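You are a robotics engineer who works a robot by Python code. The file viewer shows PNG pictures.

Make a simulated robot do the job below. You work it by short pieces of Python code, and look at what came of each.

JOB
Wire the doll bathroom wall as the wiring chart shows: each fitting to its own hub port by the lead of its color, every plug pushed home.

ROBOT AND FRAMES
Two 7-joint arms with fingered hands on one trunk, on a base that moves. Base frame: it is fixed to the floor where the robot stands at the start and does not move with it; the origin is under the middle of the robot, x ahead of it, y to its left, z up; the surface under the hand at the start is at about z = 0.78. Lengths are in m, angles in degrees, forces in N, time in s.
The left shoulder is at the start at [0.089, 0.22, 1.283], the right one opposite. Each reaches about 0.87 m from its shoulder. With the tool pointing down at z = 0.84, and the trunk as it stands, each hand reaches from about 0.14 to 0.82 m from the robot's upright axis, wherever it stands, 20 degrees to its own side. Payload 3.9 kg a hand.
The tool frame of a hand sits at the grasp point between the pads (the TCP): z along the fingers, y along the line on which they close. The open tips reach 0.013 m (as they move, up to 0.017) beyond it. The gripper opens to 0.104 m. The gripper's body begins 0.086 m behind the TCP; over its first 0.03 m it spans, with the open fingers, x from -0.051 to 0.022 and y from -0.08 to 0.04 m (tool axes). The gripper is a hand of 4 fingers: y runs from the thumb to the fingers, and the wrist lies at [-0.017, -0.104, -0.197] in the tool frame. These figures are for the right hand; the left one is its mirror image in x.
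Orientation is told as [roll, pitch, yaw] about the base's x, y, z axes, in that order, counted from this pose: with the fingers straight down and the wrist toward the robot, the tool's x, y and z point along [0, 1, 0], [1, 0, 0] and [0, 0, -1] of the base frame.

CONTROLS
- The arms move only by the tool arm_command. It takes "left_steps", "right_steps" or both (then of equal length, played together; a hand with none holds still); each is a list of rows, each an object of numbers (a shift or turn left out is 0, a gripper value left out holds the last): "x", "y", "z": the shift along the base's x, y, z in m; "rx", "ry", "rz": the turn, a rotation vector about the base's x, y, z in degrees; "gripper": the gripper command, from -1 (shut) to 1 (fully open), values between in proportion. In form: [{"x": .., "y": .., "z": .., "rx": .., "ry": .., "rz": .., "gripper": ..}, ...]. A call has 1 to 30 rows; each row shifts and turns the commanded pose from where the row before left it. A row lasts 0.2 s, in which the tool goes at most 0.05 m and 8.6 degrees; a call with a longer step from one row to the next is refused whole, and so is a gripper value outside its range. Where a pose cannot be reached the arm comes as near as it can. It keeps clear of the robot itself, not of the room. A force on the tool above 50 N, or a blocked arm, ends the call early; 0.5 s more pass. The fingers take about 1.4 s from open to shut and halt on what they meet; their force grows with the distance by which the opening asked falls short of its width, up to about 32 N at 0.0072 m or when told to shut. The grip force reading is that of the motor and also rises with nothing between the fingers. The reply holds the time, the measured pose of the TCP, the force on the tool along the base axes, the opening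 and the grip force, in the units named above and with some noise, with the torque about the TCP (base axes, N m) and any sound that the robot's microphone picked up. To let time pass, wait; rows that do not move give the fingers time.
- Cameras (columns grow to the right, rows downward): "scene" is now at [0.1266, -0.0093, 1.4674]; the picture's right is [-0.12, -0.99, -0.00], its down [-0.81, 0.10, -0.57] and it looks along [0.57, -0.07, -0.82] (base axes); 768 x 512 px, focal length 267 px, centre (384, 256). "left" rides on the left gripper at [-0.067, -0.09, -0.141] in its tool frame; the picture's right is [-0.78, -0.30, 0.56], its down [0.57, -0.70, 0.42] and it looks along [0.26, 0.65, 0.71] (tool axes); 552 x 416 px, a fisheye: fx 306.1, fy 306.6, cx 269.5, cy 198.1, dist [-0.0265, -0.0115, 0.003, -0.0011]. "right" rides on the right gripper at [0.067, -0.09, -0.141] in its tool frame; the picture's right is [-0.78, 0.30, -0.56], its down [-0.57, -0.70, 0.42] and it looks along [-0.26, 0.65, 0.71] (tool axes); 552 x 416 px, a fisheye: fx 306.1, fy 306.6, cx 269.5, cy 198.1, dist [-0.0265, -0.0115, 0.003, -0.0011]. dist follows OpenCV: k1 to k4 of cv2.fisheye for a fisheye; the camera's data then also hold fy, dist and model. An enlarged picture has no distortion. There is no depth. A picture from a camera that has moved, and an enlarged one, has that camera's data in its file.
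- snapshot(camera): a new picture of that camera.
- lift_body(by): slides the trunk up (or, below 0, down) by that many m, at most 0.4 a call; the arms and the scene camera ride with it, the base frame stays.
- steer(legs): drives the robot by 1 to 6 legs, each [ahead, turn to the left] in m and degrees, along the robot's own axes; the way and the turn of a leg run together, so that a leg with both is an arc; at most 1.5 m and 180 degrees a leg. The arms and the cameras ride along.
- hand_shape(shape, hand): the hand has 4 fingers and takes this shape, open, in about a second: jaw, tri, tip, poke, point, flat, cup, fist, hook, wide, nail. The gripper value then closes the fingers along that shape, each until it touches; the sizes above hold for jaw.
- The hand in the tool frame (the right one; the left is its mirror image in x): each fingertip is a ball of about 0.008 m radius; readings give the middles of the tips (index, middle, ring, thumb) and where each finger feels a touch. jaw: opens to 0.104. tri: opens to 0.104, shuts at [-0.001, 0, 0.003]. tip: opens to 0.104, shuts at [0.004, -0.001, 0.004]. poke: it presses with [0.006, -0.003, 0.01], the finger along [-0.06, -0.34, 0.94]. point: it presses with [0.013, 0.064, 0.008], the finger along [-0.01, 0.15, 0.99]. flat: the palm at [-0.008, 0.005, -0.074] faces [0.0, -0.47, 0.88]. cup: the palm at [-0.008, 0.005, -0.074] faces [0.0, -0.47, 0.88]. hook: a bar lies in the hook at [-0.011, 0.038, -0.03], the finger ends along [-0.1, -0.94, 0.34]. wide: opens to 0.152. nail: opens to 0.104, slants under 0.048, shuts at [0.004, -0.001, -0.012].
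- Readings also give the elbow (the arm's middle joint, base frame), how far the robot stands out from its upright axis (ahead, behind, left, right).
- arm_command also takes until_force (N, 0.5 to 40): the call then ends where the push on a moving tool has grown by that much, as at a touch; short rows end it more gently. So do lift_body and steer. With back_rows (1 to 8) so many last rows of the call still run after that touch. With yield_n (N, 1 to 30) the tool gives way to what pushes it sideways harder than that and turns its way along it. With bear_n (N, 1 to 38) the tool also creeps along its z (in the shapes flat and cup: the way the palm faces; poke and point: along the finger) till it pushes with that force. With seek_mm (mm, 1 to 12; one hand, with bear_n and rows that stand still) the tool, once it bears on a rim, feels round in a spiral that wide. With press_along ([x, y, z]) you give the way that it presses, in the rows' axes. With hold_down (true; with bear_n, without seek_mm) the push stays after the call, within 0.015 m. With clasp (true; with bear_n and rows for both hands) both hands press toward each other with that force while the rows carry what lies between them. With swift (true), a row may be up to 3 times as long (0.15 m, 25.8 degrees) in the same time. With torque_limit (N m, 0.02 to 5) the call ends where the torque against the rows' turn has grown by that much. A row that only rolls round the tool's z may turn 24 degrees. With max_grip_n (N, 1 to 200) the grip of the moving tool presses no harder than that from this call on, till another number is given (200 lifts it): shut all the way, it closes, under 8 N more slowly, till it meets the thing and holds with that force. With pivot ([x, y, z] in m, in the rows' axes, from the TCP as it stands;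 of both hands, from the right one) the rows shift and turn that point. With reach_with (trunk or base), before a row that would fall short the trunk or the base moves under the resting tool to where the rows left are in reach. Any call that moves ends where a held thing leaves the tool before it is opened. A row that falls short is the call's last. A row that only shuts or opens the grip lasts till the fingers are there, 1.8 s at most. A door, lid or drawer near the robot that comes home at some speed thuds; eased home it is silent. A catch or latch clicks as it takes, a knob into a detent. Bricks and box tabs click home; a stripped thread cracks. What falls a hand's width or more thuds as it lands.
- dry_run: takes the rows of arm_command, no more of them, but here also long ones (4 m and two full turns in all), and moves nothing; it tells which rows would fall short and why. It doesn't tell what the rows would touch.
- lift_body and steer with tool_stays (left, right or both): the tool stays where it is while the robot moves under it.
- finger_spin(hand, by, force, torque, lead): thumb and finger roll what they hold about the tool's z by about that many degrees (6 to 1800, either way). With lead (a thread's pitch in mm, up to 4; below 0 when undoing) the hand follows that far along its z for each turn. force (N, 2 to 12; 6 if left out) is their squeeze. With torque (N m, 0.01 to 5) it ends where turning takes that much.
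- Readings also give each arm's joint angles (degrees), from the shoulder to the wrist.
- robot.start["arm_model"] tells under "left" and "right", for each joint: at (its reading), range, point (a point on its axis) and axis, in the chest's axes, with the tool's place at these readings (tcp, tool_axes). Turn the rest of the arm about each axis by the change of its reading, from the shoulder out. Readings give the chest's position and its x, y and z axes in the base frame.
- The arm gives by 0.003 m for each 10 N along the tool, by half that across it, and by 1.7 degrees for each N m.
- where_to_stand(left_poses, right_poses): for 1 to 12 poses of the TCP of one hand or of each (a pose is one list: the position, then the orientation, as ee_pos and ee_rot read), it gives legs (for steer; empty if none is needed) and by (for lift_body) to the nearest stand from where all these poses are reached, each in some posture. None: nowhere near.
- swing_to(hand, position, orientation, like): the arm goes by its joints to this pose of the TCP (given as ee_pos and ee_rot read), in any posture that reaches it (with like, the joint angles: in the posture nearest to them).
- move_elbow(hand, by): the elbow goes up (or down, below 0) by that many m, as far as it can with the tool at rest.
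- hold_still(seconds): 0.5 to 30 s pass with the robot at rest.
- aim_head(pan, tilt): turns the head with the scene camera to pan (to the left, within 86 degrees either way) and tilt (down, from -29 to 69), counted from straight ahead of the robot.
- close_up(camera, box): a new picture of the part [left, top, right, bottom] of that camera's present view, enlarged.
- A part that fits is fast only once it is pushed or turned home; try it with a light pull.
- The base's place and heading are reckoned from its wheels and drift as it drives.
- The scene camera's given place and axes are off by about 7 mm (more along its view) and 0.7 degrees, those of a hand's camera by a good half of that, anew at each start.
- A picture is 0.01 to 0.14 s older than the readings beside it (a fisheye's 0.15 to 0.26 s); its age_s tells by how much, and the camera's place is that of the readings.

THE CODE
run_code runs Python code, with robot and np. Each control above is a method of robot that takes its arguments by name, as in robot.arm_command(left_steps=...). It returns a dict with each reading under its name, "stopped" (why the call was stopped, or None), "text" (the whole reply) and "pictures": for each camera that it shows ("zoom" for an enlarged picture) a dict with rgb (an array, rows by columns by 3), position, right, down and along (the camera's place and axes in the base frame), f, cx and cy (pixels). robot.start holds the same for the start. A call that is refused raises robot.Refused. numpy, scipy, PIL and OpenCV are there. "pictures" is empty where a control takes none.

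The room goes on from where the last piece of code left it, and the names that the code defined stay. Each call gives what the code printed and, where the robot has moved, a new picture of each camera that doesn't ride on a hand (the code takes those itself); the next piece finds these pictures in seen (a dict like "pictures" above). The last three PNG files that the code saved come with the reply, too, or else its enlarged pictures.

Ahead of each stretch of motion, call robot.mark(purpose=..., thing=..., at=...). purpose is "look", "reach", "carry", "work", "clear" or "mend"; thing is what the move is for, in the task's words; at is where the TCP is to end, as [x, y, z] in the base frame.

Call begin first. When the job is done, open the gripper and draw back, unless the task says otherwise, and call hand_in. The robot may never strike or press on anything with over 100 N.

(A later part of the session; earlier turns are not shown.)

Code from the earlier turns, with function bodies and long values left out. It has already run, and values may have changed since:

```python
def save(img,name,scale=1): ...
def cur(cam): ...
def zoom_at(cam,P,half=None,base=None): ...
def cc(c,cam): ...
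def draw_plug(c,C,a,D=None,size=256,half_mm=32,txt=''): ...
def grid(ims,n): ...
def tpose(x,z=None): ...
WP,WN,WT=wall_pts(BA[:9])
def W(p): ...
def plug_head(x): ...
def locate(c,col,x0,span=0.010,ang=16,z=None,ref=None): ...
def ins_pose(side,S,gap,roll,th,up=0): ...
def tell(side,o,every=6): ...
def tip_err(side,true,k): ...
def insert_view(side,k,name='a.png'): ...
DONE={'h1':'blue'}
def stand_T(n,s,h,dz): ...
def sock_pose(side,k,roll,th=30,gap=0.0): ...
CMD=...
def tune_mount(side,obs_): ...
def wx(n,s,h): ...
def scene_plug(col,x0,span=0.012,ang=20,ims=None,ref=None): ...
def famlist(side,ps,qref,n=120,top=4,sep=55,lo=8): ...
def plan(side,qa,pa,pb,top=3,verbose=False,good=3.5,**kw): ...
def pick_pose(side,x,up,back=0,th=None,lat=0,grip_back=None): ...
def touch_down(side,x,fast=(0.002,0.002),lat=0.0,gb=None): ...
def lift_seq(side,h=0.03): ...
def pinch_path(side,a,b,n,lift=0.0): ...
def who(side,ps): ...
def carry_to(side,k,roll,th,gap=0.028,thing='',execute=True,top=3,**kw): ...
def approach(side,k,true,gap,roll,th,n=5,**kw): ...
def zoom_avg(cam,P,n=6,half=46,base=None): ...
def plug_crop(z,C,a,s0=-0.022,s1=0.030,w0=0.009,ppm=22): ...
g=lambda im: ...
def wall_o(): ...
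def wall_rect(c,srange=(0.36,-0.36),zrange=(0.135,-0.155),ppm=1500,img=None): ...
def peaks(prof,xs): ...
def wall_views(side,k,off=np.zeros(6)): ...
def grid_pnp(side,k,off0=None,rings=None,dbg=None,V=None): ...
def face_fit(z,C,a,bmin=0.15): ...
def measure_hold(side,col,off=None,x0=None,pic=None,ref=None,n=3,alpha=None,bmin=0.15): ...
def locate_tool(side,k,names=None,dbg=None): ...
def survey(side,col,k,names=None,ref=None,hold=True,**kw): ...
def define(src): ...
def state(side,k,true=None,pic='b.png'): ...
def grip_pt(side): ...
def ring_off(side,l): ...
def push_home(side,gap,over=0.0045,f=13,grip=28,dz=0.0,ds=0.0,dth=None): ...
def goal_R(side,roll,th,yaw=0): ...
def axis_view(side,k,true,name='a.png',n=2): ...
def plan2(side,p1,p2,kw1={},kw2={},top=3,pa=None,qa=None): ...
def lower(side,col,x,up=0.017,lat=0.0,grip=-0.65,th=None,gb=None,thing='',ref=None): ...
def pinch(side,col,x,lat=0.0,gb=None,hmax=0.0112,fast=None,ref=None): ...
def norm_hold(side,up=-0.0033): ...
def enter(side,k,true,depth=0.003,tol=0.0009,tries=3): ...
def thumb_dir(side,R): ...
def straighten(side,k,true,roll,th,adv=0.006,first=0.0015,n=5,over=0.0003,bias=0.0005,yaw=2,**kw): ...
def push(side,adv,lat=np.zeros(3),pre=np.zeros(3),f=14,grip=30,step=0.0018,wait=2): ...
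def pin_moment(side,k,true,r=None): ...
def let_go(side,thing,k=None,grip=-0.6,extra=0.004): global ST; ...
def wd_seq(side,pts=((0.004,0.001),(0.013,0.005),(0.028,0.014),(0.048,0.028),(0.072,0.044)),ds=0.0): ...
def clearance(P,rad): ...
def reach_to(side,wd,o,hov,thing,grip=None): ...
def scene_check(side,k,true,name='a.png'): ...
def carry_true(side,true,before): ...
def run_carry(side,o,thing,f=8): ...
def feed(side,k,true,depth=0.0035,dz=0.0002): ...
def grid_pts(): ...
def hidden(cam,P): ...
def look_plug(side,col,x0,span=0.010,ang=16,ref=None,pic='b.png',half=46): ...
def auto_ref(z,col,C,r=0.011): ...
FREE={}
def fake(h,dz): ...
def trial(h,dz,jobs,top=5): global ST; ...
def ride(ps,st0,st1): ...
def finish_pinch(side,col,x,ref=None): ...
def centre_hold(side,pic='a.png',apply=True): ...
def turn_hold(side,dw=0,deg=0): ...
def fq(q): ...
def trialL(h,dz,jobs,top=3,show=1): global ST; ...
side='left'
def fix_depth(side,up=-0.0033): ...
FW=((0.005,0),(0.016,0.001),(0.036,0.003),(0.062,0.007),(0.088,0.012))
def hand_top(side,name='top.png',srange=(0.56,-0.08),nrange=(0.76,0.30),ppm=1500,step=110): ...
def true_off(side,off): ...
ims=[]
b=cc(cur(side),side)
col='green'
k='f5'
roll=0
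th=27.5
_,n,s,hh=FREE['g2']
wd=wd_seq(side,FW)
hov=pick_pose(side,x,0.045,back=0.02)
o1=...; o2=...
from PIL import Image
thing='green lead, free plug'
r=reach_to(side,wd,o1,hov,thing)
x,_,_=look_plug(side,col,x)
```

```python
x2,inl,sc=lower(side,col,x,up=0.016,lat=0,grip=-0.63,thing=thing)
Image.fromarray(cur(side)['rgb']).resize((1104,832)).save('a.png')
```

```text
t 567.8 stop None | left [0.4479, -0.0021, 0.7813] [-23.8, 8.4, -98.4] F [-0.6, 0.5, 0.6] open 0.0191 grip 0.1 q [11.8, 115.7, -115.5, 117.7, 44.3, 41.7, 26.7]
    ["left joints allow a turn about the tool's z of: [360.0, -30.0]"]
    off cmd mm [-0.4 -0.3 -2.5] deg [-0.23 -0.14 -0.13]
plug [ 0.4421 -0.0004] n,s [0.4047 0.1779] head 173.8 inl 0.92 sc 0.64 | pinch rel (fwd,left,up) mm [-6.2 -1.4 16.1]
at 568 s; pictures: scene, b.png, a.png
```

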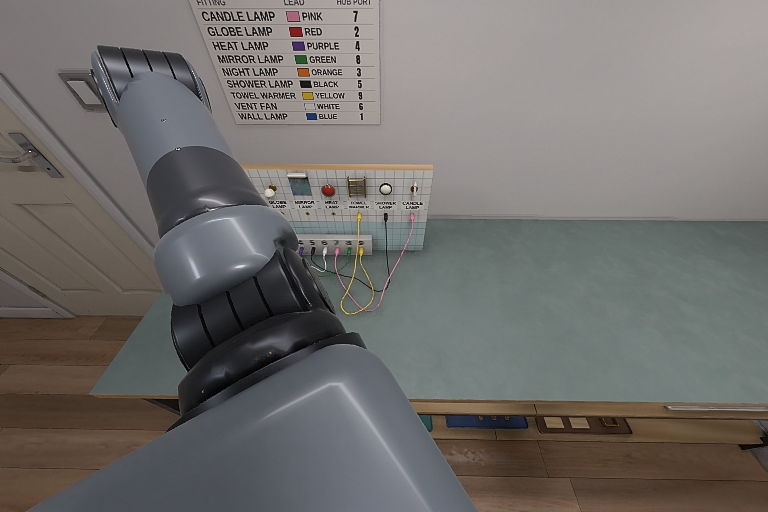

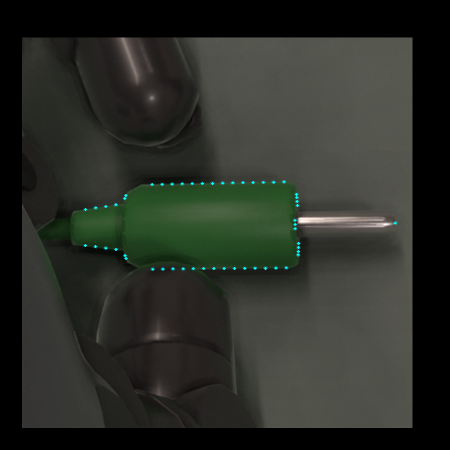

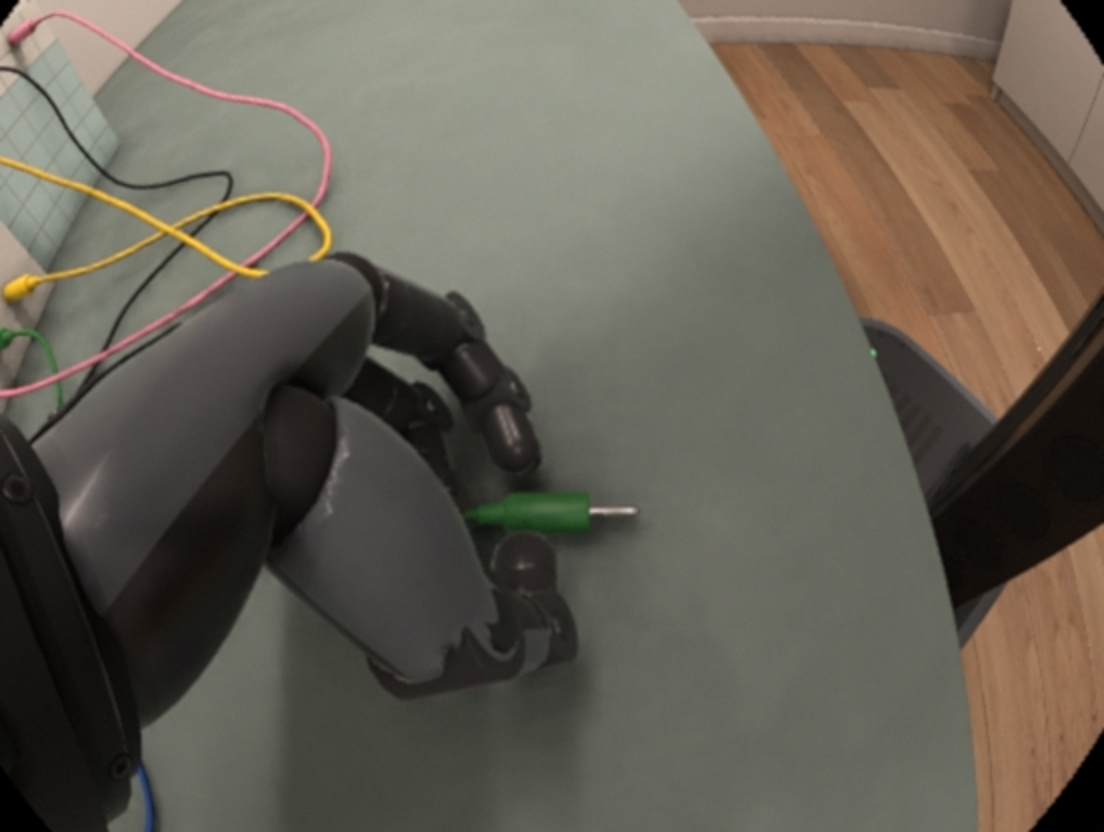

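```python
ok=pinch(side,col,x2,lat=0,hmax=0.0118)
print(ok)
```

```text
t 569.5 stop stopped in row 6 (left hand): the force on the tool changed by as much as was asked; the commanded pose now lies on the row's line, as far along as the tool got | left [0.4471, -0.0048, 0.7766] [-23.8, 8.4, -98.5] F [0.4, -0.5, 2.0] open 0.019 grip 0.1 q [12.0, 114.7, -115.2, 117.3, 45.1, 41.3, 26.3]
    ['left_touch: [[-0.004, 0.0195, -0.0051], -, -, -]', "left joints allow a turn about the tool's z of: [360.0, -30.0]", "stopped in row 6 (left hand): the force on the tool changed by as much as was asked; the commanded pose now lies on the row's line, as far along as the tool got"]
    off cmd mm [0. 0. 0.] deg [0. 0. 0.]
   pinch height mm 10.7 torque [-0.04, 0.02, 0.01]
t 571.4 stop None | left [0.4472, -0.0048, 0.7762] [-23.8, 8.5, -98.4] F [0.4, 1.3, 0.3] open 0.006 grip 5.1 q [12.0, 114.6, -115.2, 117.3, 45.2, 41.2, 26.3]
    ['left_mean force: [-0.11, 0.55, 2.92]', 'left_touch: [[-0.005, 0.0034, -0.0103], -, -, [-0.0021, -0.0073, -0.0093]]', 'right_mean force: [-0.05, -0.29, 0.12]', "left joints allow a turn about the tool's z of: [360.0, -30.0]"]
[[-0.0081, 0.0086, -0.0121], [0.0106, -0.0031, -0.0551], [0.0298, -0.0063, -0.0624], [-0.0013, -0.0139, -0.0125]]
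   pinch height mm 10.4
plug [ 0.4409 -0.0007] n,s [0.4038 0.1771] head 175.7 inl 0.69 sc 0.62 | pinch rel (fwd,left,up) mm [-8.1  0.  10.4]
  plug centre from pinch (fwd,left,up) mm [ 8.1  0.3 -4.5] tilt 25.1 side 1.9
True
at 571 s; pictures: scene, b.png, a.png
```

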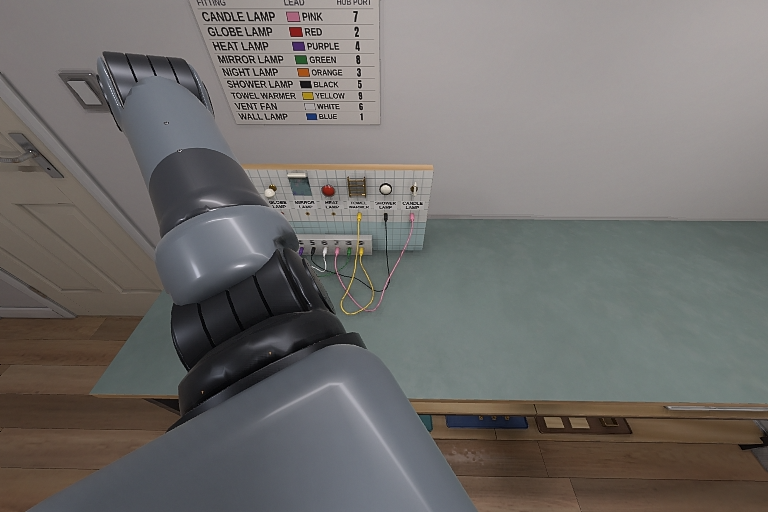

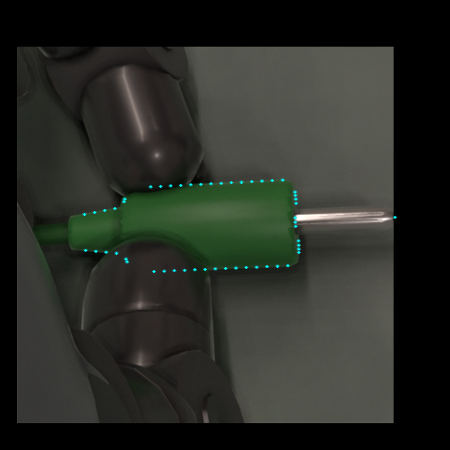

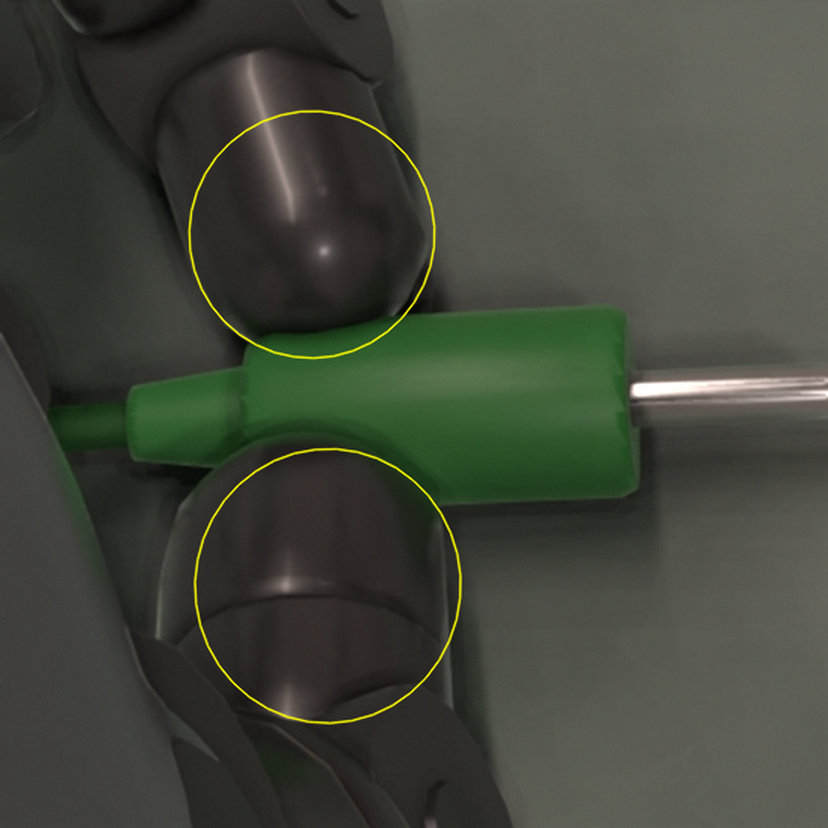

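```python
norm_hold(side)
thing='green lead to MIRROR LAMP'
o=carry_to(side,k,roll,th,thing=thing,execute=False,top=2,zmin=0.89,nmax=0.58)
print(o['ok'])
```

```text
('cost 1.9 mg 17 rows 27 simerr 0.000', [9, 129, -65, 104, -90, 56, -4], [8, 129, -64, 104, -90, 56, -4], 0.029)
     ('cost 1.9 mg 17 rows 27 simerr 0.000', [9, 129, -65, 104, -90, 56, -4], [8, 129, -64, 104, -90, 56, -4], 0.029)
every row is in reach
cost 1.85 margin 17 {'wall': 0.034, 'lamps': 0.029, 'hub': 0.085, 'room': 0.207, 'table': 0.033, 'plugs': 0.044}
     [0.412 0.176 0.824] head 174 elev 0 [  11  121 -115  121   40   42   30]
     [0.432 0.175 0.868] head 158 elev -4 [  10  127 -110  117   24   53   32]
     [0.445 0.175 0.897] head 141 elev -7 [   9  129 -104  112    9   60   32]
     [0.457 0.177 0.906] head 123 elev -8 [  8 129 -97 108  -4  65  30]
     [0.47  0.179 0.907] head 105 elev -10 [  9 128 -90 106 -17  67  28]
     [0.486 0.183 0.905] head 87 elev -11 [  9 127 -84 104 -30  67  25]
     [0.507 0.187 0.903] head 69 elev -10 [  9 127 -79 105 -42  67  21]
     [0.535 0.19  0.903] head 52 elev -9 [  9 127 -74 105 -55  66  16]
     [0.57  0.192 0.905] head 34 elev -6 [  9 128 -71 106 -67  64  11]
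     [0.616 0.191 0.915] head 16 elev -2 [  9 128 -68 106 -78  60   4]
     [0.674 0.187 0.933] head -2 elev 2 [  9 129 -65 104 -90  56  -4]
True
    return go(side,seq,still=1,**kw)

    e=tip_err(side,true,k); p0,R_0=CMD[side]; lat=-WT*e[1]+UP*(dz-e[2]); a0=max(-0.0003,-e[0]-0.0012); tot=depth-e[0]
    seq=[(p0+lat*0.7+WN*a0*0.4,R_0),(p0+lat+WN*a0*0.8,R_0),(p0+lat+WN*a0,R_0)]+[(p0+lat+WN*(a0+(tot-a0)*i/3),R_0) for i in(1,2,3)]
    return go(side,seq,still=1,until_force=2.2)

    return go(side,seq,still=1,**kw)

    r=go(side,seq,grip=-1,still=1,max_grip_n=grip,until_force=f); print('  torque',r[side+'_wrist_torque']); return r

    rows=to_rows(CMD[side],[(p0+d*t,R_0) for t in(0.45,0.85,1)]); rows+=[dict(gripper=grip)]
    r=robot.arm_command(**{side+'_steps':rows},max_grip_n=5); ST=r; CMD[side]=(p0+d,R_0); brief(r,side); insert_view(side,None,'b.png')
at 571 s; pictures: scene
```

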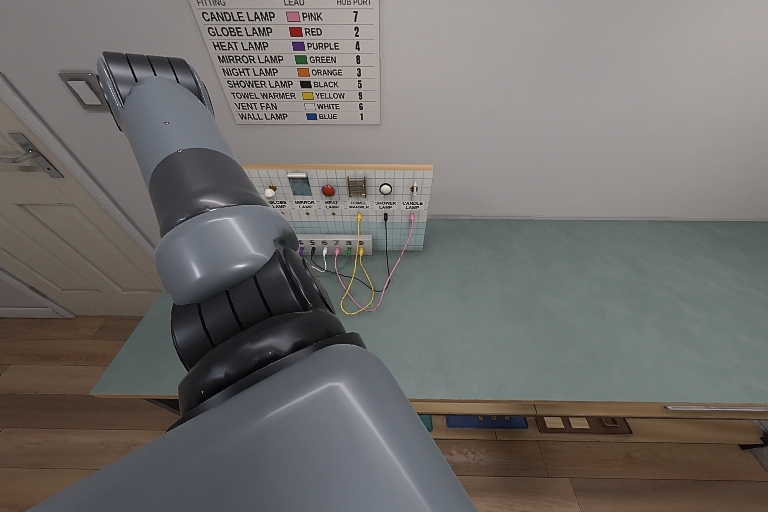

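```python
r=run_carry(side,o,thing)
true=survey(side,col,k,names=[k]); fix_depth(side); print(tip_err(side,true,k)*1000)
Image.fromarray(cur(side)['rgb']).resize((1104,832)).save('a.png')
```

```text
t 578.6 stop None | left [0.6948, -0.1005, 0.9196] [-26.1, 8.8, 85.7] F [0.3, 0.4, -0.7] open 0.0047 grip 4.7 q [6.7, 129.2, -62.9, 103.8, -89.8, 56.2, -3.3]
    ['left_touch: [[-0.006, 0.0033, -0.0106], -, -, [-0.0032, -0.0076, -0.0104]]', "left joints allow a turn about the tool's z of: [80.0, -250.0]"]
    off cmd mm [1.2 0.6 0.3] deg [ 0.33 -0.03  0.19]
  grid pts 241 inliers 0.90 median 0.16 rings res mm [] off [-0.9 -0.7 -0.4 -2.7 -2.9 -5.8]
  plug centre from pinch (fwd,left,up) mm [ 7.9 -0.4 -3.9] tilt 21.6 side 1.4
  fit [0.54] coarse 0.59 face alpha 6.3 (np.float64(0.85), np.float64(0.79)) res mm side 0.05 {4: [-0.03, -0.07, 0.59, -0.17], 5: [-0.07]} prior [-0.4 -0.1 -1.7]
  rings [] tip - socket (n,s,z) mm [-28.98  -0.27   2.04] axis yaw 0.3 elev 5.8 camera [-41. -59. 157.]
  at pinch (fwd,left,up) [ 0.33 -0.76 -3.3 ] moved -0.61
[-28.9249  -0.4811   2.6074]
at 579 s; pictures: scene, survey.png, a.png
```

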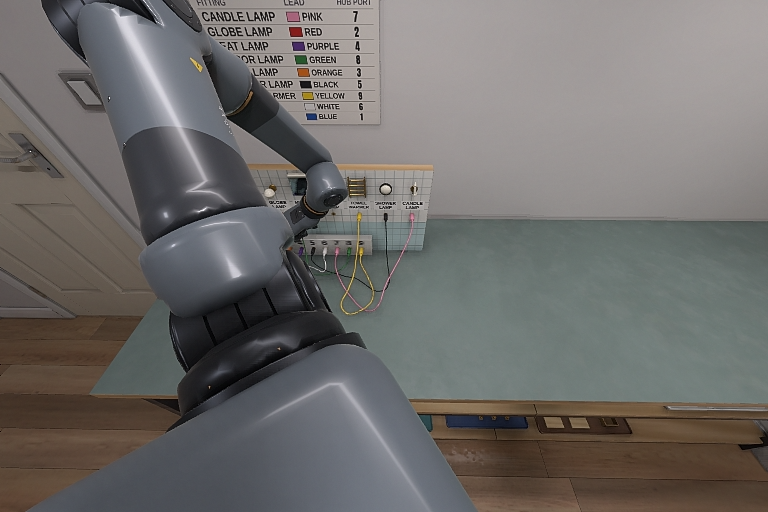

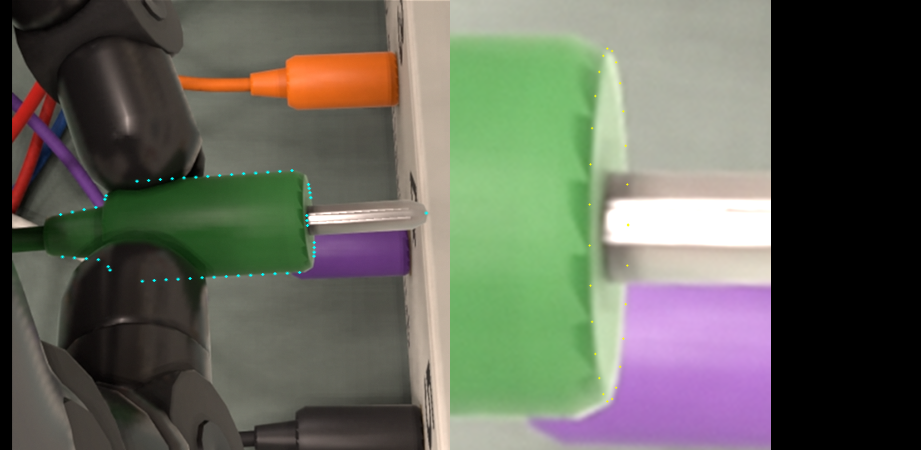

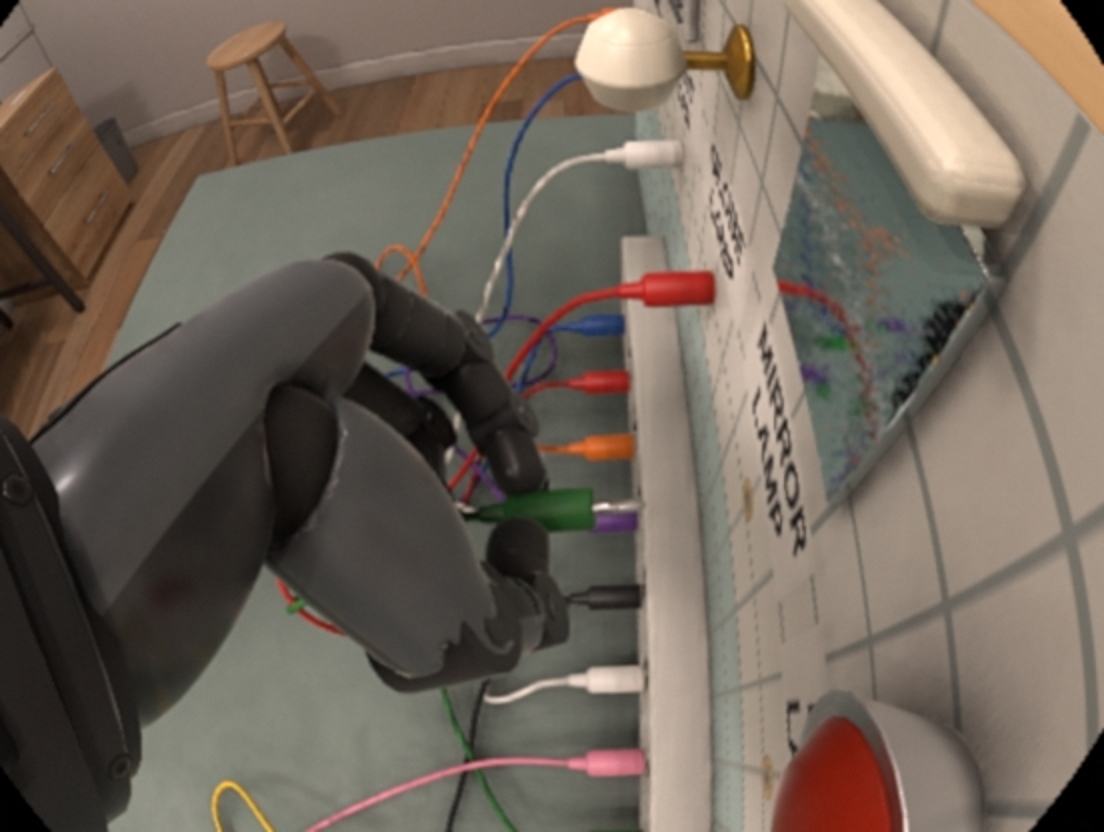

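```python
print(who(side,true))
for gap,t_ in[(0.004,27.5),(-0.003,27.5),(-0.006,32),(-0.013,32)]:
    print(gap,t_,who(side,ins_pose(side,WP[k],gap,roll,t_)))
```

```text
[(34, 9, 'wall'), (45, 1, 'plugs'), (50, 3, 'wall')]
0.004 27.5 [(16, 9, 'wall'), (25, 3, 'wall'), (30, 1, 'plugs')]
-0.003 27.5 [(14, 9, 'wall'), (18, 3, 'wall'), (23, 4, 'wall')]
-0.006 32 [(15, 3, 'wall'), (17, 9, 'wall'), (23, 4, 'wall')]
-0.013 32 [(8, 3, 'wall'), (14, 9, 'wall'), (16, 4, 'wall')]
at 579 s; pictures: none, as the robot has not moved
```

```python
robot.mark(purpose='carry',thing=thing,at=[float(v) for v in ins_pose(side,WP[k],0.004,roll,th)[0]])
r=approach(side,k,true,0.004,roll,th,n=6,until_force=2.5)
true=survey(side,col,k,names=[k]); fix_depth(side); print(tip_err(side,true,k)*1000); insert_view(side,k,'b.png')
```

```text
t 580.4 stop None | left [0.7182, -0.1106, 0.9159] [-26.0, 9.2, 85.3] F [0.9, 0.1, -0.4] open 0.0047 grip 4.8 q [6.9, 126.0, -62.3, 98.0, -88.9, 56.7, -7.4]
    ['left_touch: [[-0.0051, 0.003, -0.0101], -, -, [-0.0029, -0.0081, -0.0101]]', "left joints allow a turn about the tool's z of: [80.0, -250.0]"]
    off cmd mm [ 1.5 -0.  -0.7] deg [0.06 0.15 0.06]
  grid pts 61 inliers 1.00 median 0.18 rings res mm [] off [-1.1  0.2 -0.1  0.2 -0.4 -0.3]
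  plug centre from pinch (fwd,left,up) mm [ 8.  -0.3 -4. ] tilt 22.0 side 1.7
  fit [0.54] coarse 0.56 face alpha 5.7 (np.float64(0.83), np.float64(0.71)) res mm side 0.04 {4: [-0.05, -0.01, 0.6, 0.6], 5: [-0.19]} prior [-0.4 -0.  -1.9]
  rings [] tip - socket (n,s,z) mm [-2.95  0.87 -1.59] axis yaw -0.2 elev 5.3 camera [-15. -57. 154.]
  at pinch (fwd,left,up) [ 0.31 -0.8  -3.3 ] moved -0.70
[-2.8951  0.6292 -0.9344]
at 580 s; pictures: scene, survey.png, b.png
```

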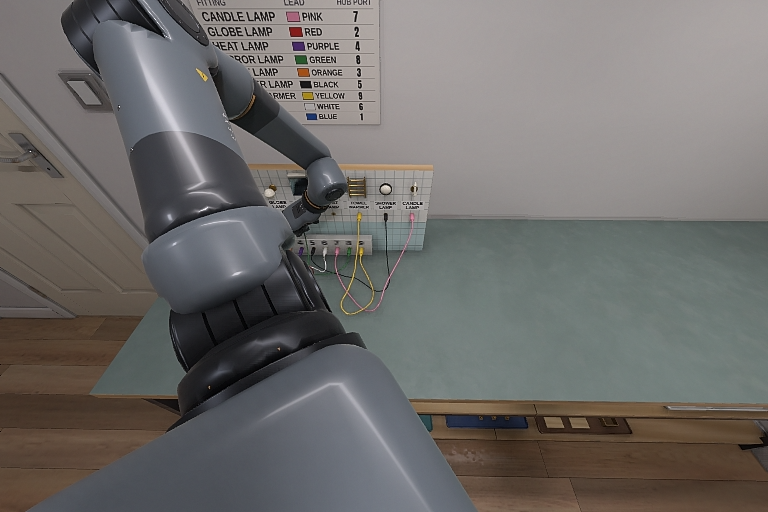

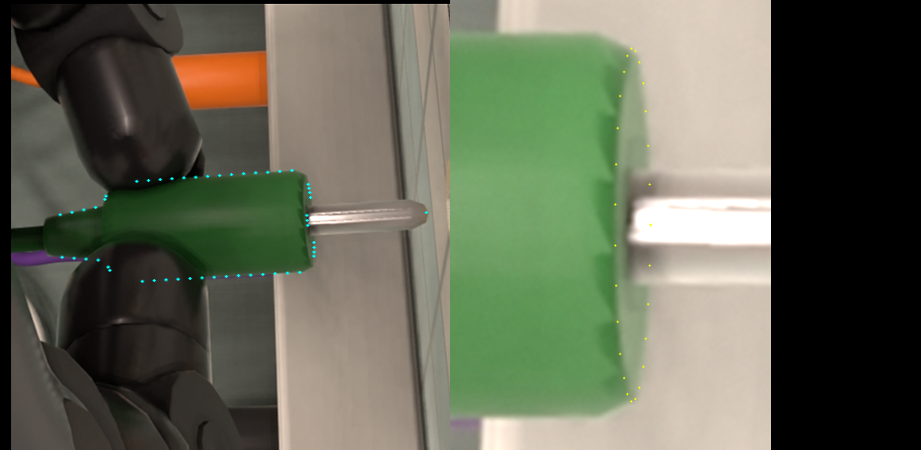

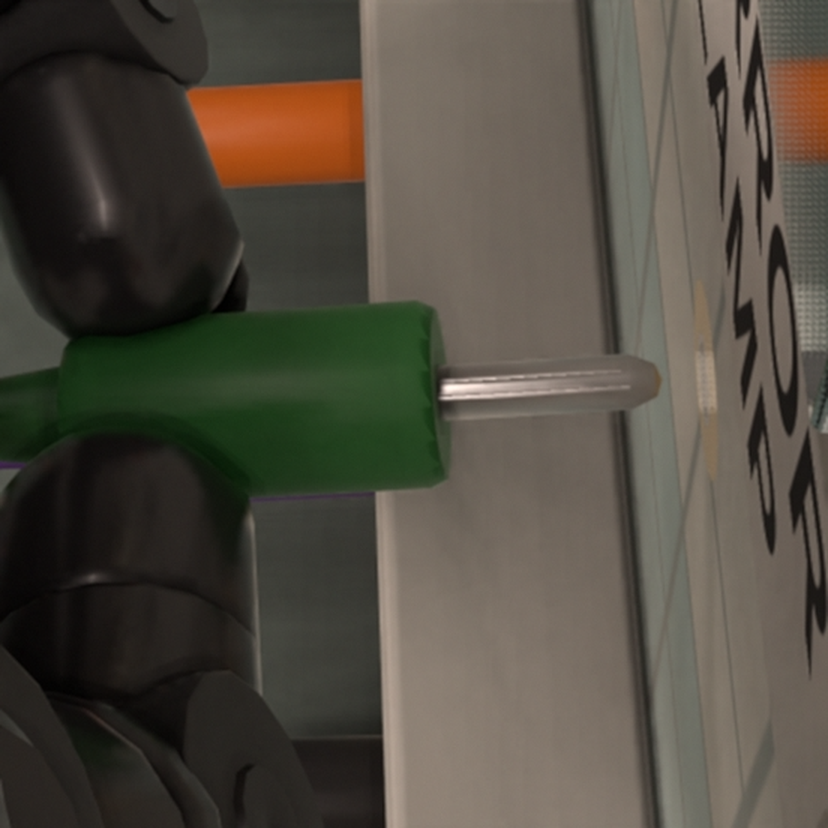

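```python
robot.mark(purpose='work',thing=thing,at=[float(v) for v in CMD[side][0]+WN*0.016])
r=feed(side,k,true,depth=0.003)
true=state(side,k,pic=None); axis_view(side,k,true)
```

```text
t 582.0 stop None | left [0.7227, -0.1135, 0.9163] [-25.9, 9.3, 85.4] F [0.0, 0.8, 0.2] open 0.0047 grip 5.4 q [7.0, 125.4, -61.9, 96.7, -88.7, 57.3, -8.2]
    ['left_touch: [[-0.005, 0.0028, -0.0105], -, -, [-0.0021, -0.0067, -0.0112]]', "left joints allow a turn about the tool's z of: [80.0, -250.0]"]
    off cmd mm [ 0.8  0.  -1.4] deg [-0.03  0.26  0.15]
  grid pts 31 inliers 0.87 median 0.20 rings res mm [] off [-0.  -0.1  0.5 -5.9 -2.6  3. ]
  free-hold tip [ 2.09 -0.95 -1.06] grip point [-31.64  -0.78  -4.12] F(n,s,z) [-0.3  0.7  0.2] [(14, 9, 'wall'), (19, 3, 'wall'), (24, 4, 'wall')]
  index, thumb [array([-32. ,  11.1,  -1.7]), array([-32.7, -11.7,  -1. ])]
at 582 s; pictures: scene, a.png
```

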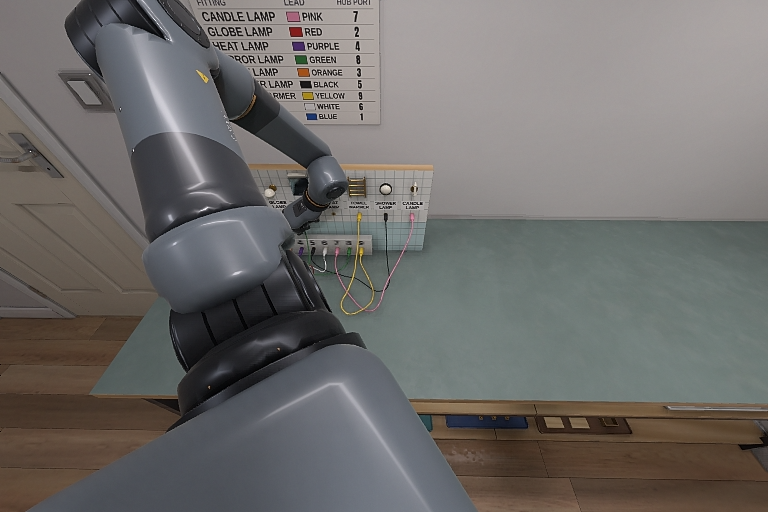

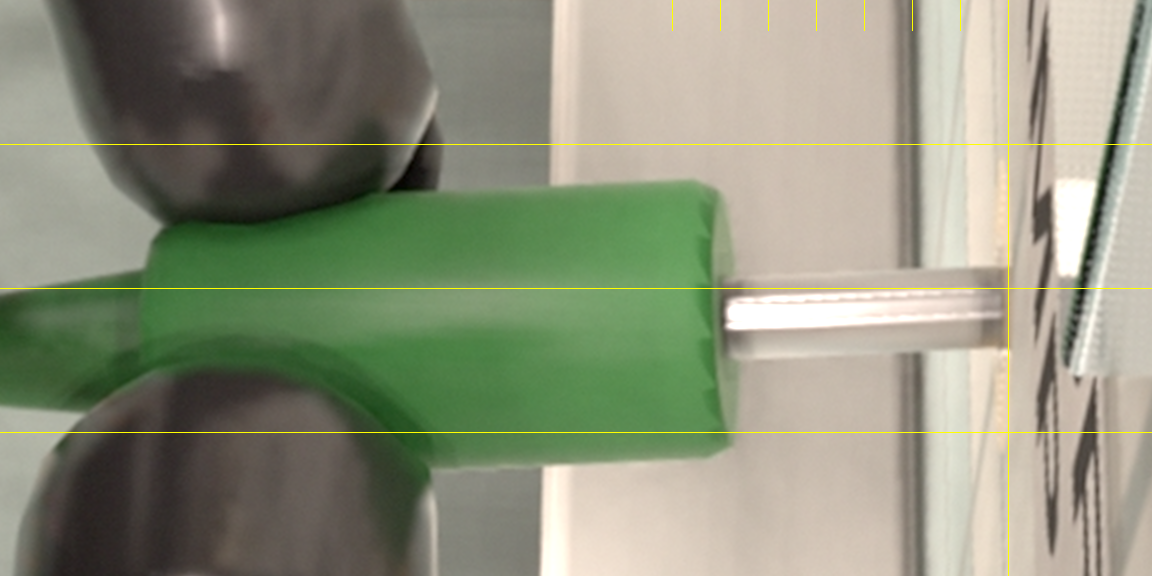

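```python
OFF5=[-1.1,0.2,-0.1,0.2,-0.4,-0.3]
t2=true_off(side,[-0.9,-0.7,-0.4,-2.7,-2.9,-5.8]); state(side,k,t2,pic=None); axis_view(side,k,t2,'b.png')
true=true_off(side,OFF5); state(side,k,true,pic=None); axis_view(side,k,true)
```

```text
free-hold tip [ 1.57 -0.14  0.39] grip point [-32.14  -0.21  -2.82] F(n,s,z) [-0.3  0.7  0.2] [(15, 9, 'wall'), (19, 3, 'wall'), (25, 4, 'wall')]
  index, thumb [array([-32.6,  11.6,  -0.3]), array([-33.1, -11.2,   0.3])]
  free-hold tip [ 1.55 -0.49 -0.19] grip point [-32.17  -0.35  -3.37] F(n,s,z) [-0.3  0.7  0.2] [(15, 9, 'wall'), (20, 3, 'wall'), (25, 4, 'wall')]
  index, thumb [array([-32.6,  11.5,  -0.8]), array([-33.2, -11.3,  -0.3])]
at 582 s; pictures: b.png, a.png
```

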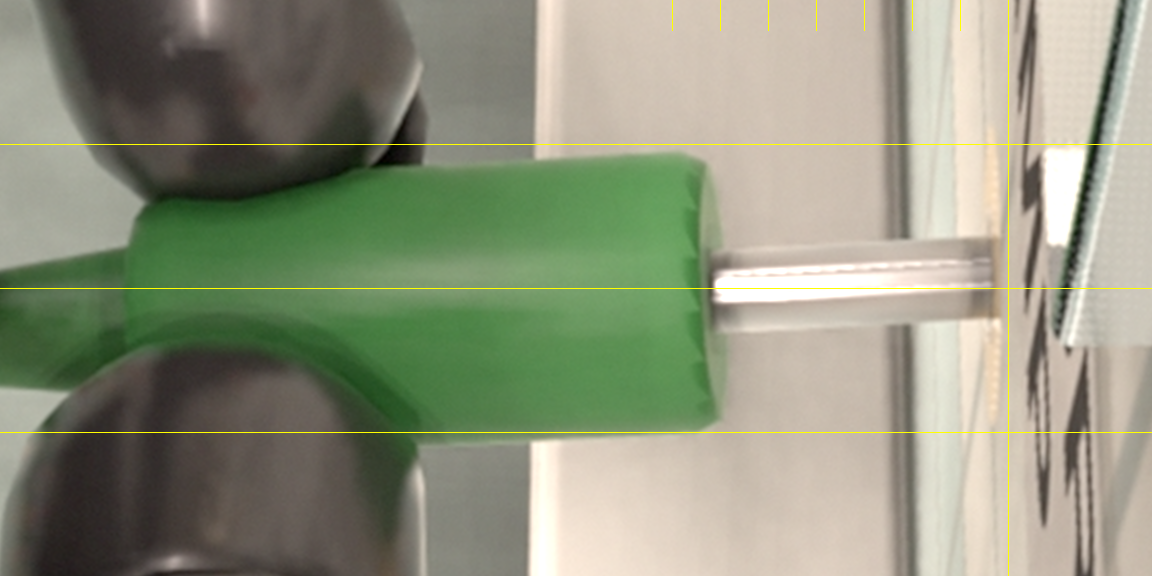

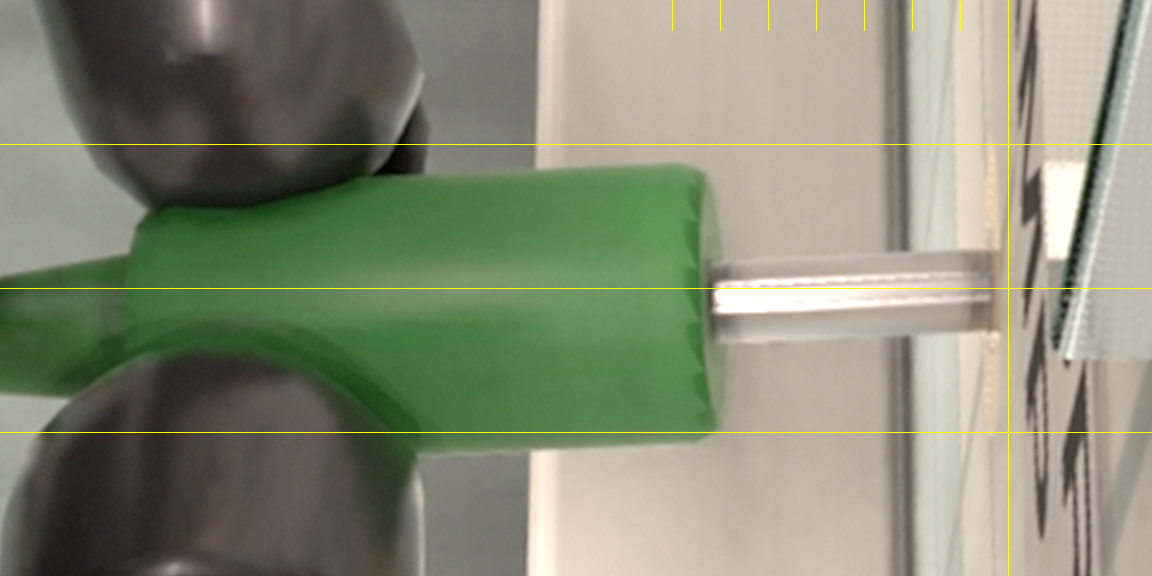

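```python
r=straighten(side,k,true,roll,th+4.5,adv=0.003,first=0.0004,n=5,over=0.0001,bias=0.0003,yaw=1.0,until_force=6.5)
tt=state(side,k,pic=None)
true=true_off(side,OFF5); state(side,k,true,pic=None); axis_view(side,k,true)
```

```text
t 583.7 stop None | left [0.7245, -0.1161, 0.9202] [-30.8, 10.5, 85.6] F [-1.9, 0.6, -0.2] open 0.0047 grip 3.3 q [6.3, 125.9, -60.9, 98.9, -93.4, 56.4, -0.2]
    ['left_touch: [[-0.005, 0.0031, -0.0093], -, -, [-0.0019, -0.0074, -0.009]]', "left joints allow a turn about the tool's z of: [80.0, -250.0]"]
    off cmd mm [-0.9 -1.1 -1.1] deg [ 0.15 -0.19 -0.09]
  grid pts 62 inliers 0.98 median 0.17 rings res mm [] off [ 0.7 -0.3  0.3 -0.7 -1.8 -0.5]
  free-hold tip [ 4.63 -0.08  6.28] grip point [-28.69  -0.54   0.25] F(n,s,z) [-2.  -0.2 -0.2] [(17, 3, 'wall'), (23, 9, 'wall'), (24, 4, 'lamps')]
  free-hold tip [ 3.11 -0.6   6.53] grip point [-30.21  -1.03   0.46] F(n,s,z) [-2.  -0.2 -0.2] [(18, 3, 'wall'), (24, 9, 'wall'), (25, 4, 'lamps')]
  index, thumb [array([-31. ,  10.8,   3. ]), array([-31.8, -12.7,   2.8])]
at 584 s; pictures: scene, a.png
```

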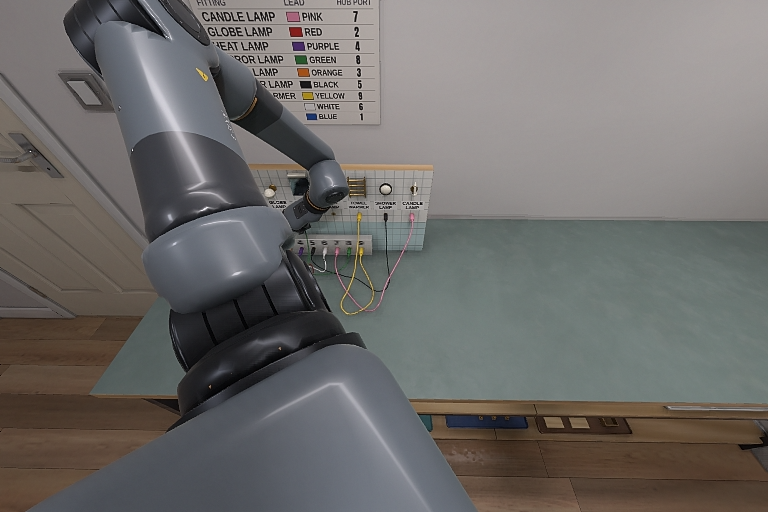

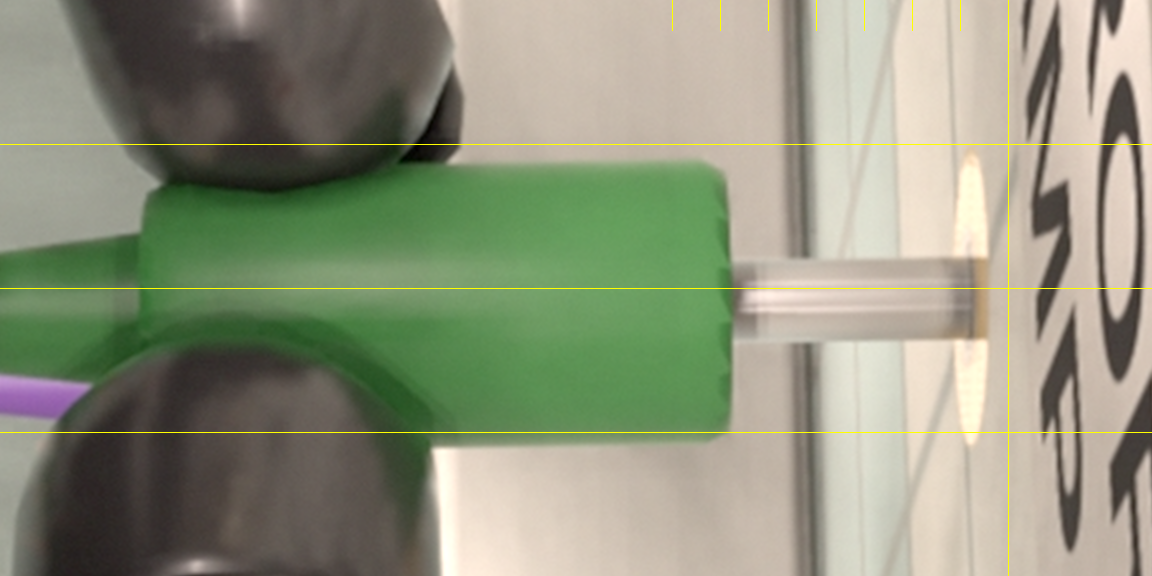

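```python
true=tt; td=thumb_dir(side,true[1])
r=push(side,0.0095,lat=td*0.0021,pre=td*0.0005,grip=21,f=11)
true=state(side,k,pic=None); axis_view(side,k,true)
```

```text
t 585.6 stop None | left [0.7307, -0.118, 0.9204] [-30.7, 10.5, 85.7] F [-6.4, 4.5, -1.7] open 0.0032 grip 21.1 q [6.5, 124.6, -60.3, 96.8, -93.0, 57.3, -1.6]
    ['left_touch: [[-0.0055, 0.0041, -0.0081], -, -, [-0.0019, -0.0069, -0.0083]]', "left joints allow a turn about the tool's z of: [80.0, -250.0]"]
    off cmd mm [-2.3  3.2 -0.9] deg [ 0.15 -0.1  -0.01]
  torque [0.0, 0.01, 0.0]
  grid pts 17 inliers 0.71 median 0.45 rings res mm [] off [ -0.6  -3.    3.3 -49.6   0.7  10.6]
  free-hold tip [11.86 -4.53  2.99] grip point [-21.5   -5.17  -2.84] F(n,s,z) [-7.7  1.5 -1.7] [(9, 3, 'wall'), (17, 4, 'wall'), (19, 1, 'wall')]
  index, thumb [array([-22.3,   6.7,  -0.9]), array([-23.4, -15.7,  -0.4])]
at 586 s; pictures: scene, a.png
```

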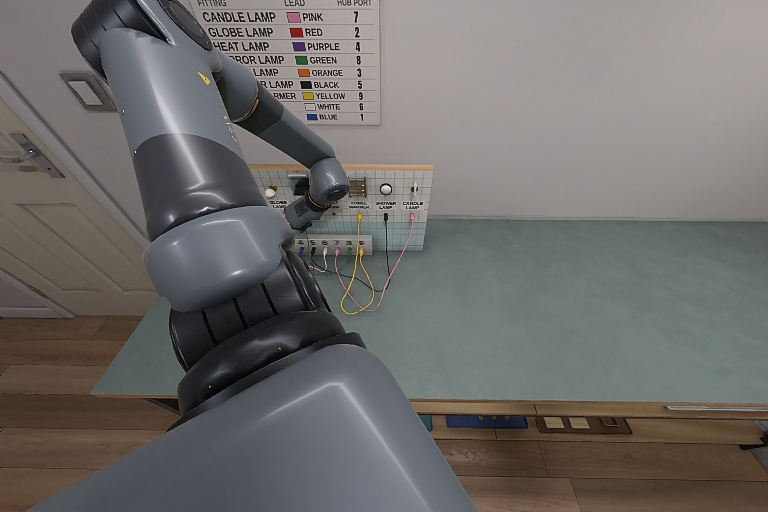

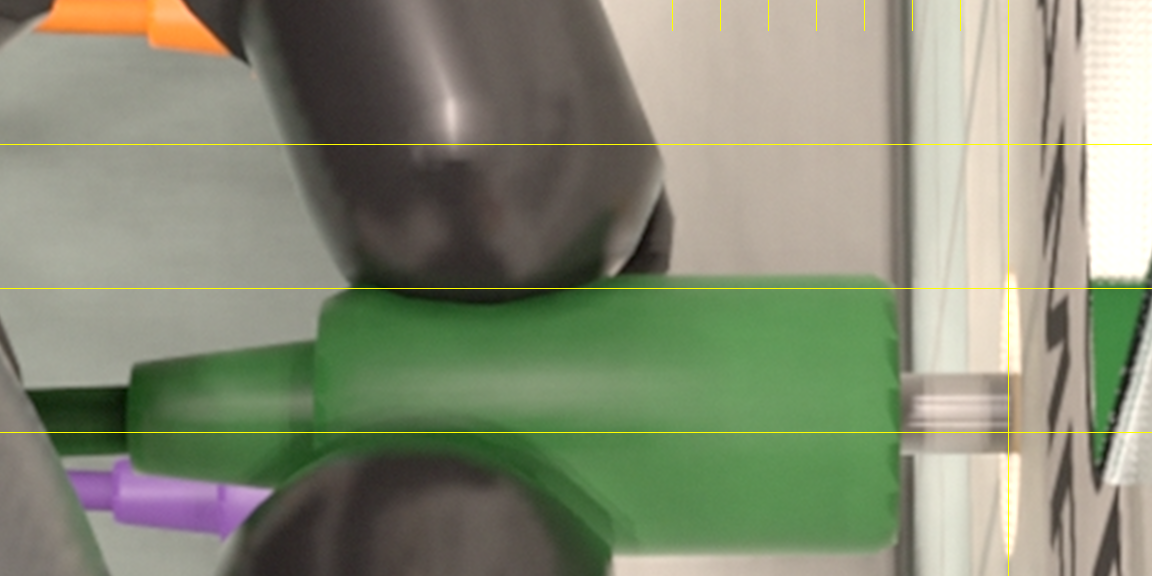

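```python
r=push(side,0.009,lat=td*0.0006,pre=td*0.0,grip=21,f=10,wait=0)
insert_view(side,k,'b.png')
```

```text
t 587.1 stop None | left [0.7369, -0.1207, 0.9221] [-30.6, 10.4, 85.9] F [-9.0, 6.5, -2.0] open 0.003 grip 20.9 q [6.6, 123.7, -59.8, 95.1, -92.8, 58.1, -2.7]
    ['left_touch: [[-0.0047, 0.0045, -0.0078], -, -, [0.0001, -0.0065, -0.009]]', "left joints allow a turn about the tool's z of: [80.0, -250.0]", 'heard: snap']
    off cmd mm [-4.1  4.7  0.8] deg [ 0.26 -0.01  0.17]
  torque [-0.06, -0.04, 0.05]
at 587 s; pictures: scene, b.png
```

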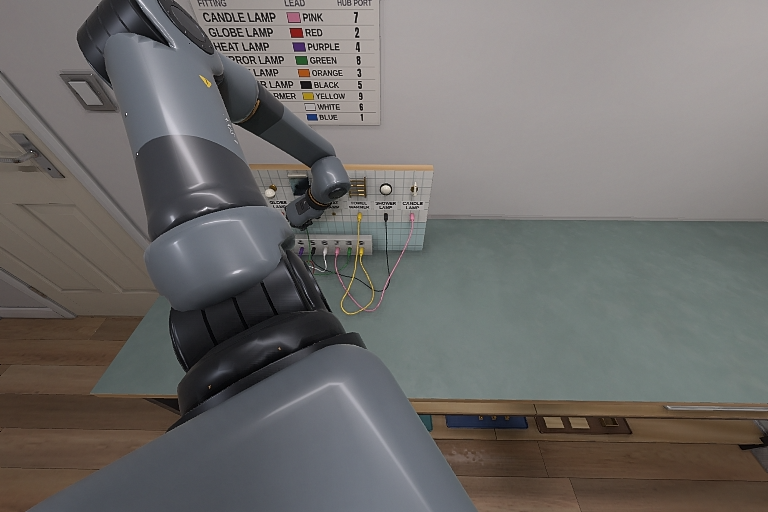

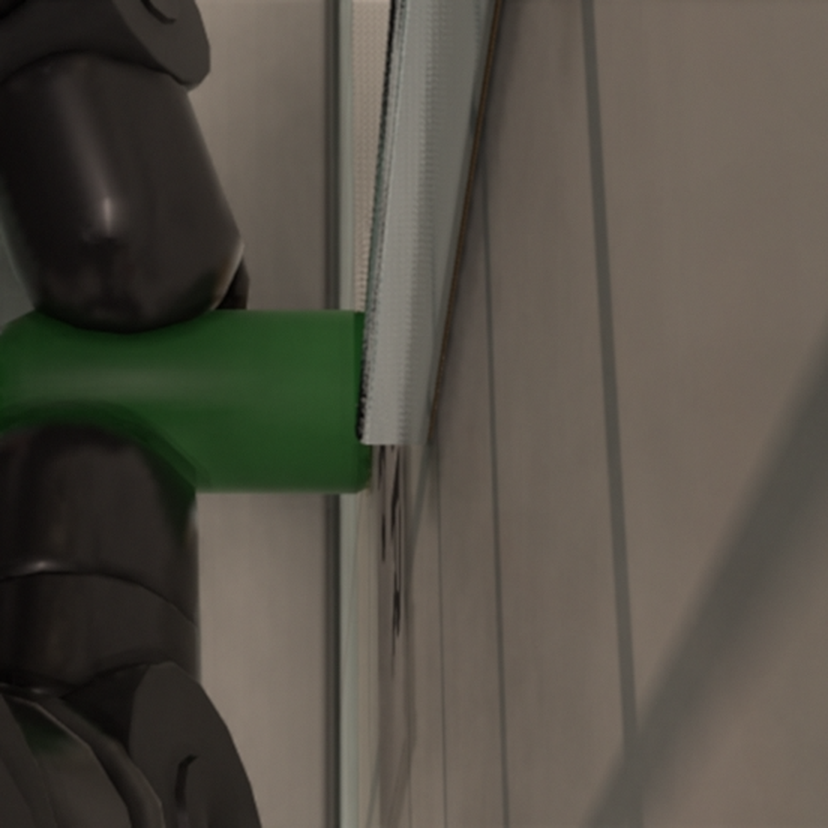

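```python
DONE[k]=col; let_go(side,thing)
col='purple';k='f6';roll=0;th=27.5
_,n,s,hh=FREE['purple']; x=wx(n,s,hh)
wd=wd_seq(side,FW)
hov=pick_pose(side,x,0.045,back=0.02)
o1,o2=plan2(side,hov,sock_pose(side,k,roll,th,0.045),kw1=dict(zmin=0.91,nmax=0.58),kw2=dict(zmin=0.89,nmax=0.58),pa=wd[-1],top=4)
tell(side,o1); tell(side,o2)
print(o1['simerr'])
```

```text
t 588.8 stop None | left [0.7342, -0.1211, 0.9209] [-30.7, 10.6, 85.7] F [0.2, -0.2, 0.1] open 0.022 grip 0.0 q [6.4, 124.5, -60.1, 96.4, -93.1, 57.3, -1.8]
    ["left joints allow a turn about the tool's z of: [80.0, -250.0]"]
  reach ('cost 2.1 mg 10 rows 28 simerr 0.000', [2, 111, -122, 100, 51, 66, 29], [3, 111, -124, 100, 51, 66, 29], 0.034) 
     then ('cost 1.9 mg 19 rows 28 simerr 0.000', [13, 121, -55, 103, -94, 72, 3], [13, 121, -55, 103, -94, 72, 3], 0.03)
cost 2.11 margin 10 {'wall': 0.065, 'lamps': 0.04, 'hub': 0.12, 'room': 0.248, 'table': 0.034, 'plugs': 0.065}
     [0.628 0.185 0.946] head -1 elev 7 [  5 137 -63 117 -95  52  10]
     [0.594 0.209 0.93 ] head 18 elev 3 [  5 134 -66 113 -82  58  14]
     [0.562 0.23  0.923] head 38 elev 1 [  5 132 -70 108 -69  63  17]
     [0.53  0.247 0.923] head 56 elev -1 [  5 130 -76 104 -56  67  20]
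     [0.5   0.261 0.923] head 75 elev -1 [  4 130 -82 101 -43  70  22]
     [0.477 0.272 0.925] head 94 elev -0 [  4 129 -90  99 -29  71  24]
     [0.462 0.282 0.927] head 113 elev 1 [  3 128 -98  97 -15  73  26]
     [0.454 0.291 0.927] head 132 elev 1 [   2  127 -106   96    0   74   27]
     [0.45  0.298 0.916] head 150 elev 1 [   2  125 -113   97   16   73   29]
     [0.445 0.303 0.88 ] head 168 elev 0 [   2  119 -119   98   33   70   29]
     [0.437 0.305 0.825] head -175 elev 0 [   2  111 -122  100   51   66   29]
cost 1.92 margin 19 {'wall': 0.033, 'lamps': 0.03, 'hub': 0.086, 'room': 0.204, 'table': 0.034, 'plugs': 0.036}
     [0.437 0.305 0.825] head -175 elev 0 [   3  111 -124  100   51   66   29]
     [0.449 0.29  0.869] head 168 elev -1 [   4  119 -119   99   33   68   29]
     [0.457 0.275 0.898] head 150 elev -2 [   5  124 -113   99   17   69   29]
     [0.463 0.258 0.907] head 132 elev -3 [   6  127 -105   99    1   69   28]
     [0.471 0.24  0.907] head 113 elev -4 [  7 128 -97 100 -13  68  27]
     [0.483 0.222 0.904] head 93 elev -6 [  7 128 -89 102 -28  67  25]
     [0.503 0.204 0.903] head 74 elev -7 [  9 127 -81 104 -41  68  23]
     [0.532 0.184 0.905] head 55 elev -8 [ 10 127 -74 105 -55  68  21]
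     [0.569 0.163 0.91 ] head 36 elev -6 [ 11 125 -67 106 -68  69  16]
     [0.616 0.138 0.92 ] head 17 elev -2 [ 12 124 -61 105 -81  71  10]
     [0.674 0.111 0.934] head -0 elev 2 [ 13 121 -55 103 -94  72   3]
4.082854530064811e-16
at 589 s; pictures: scene, b.png
```

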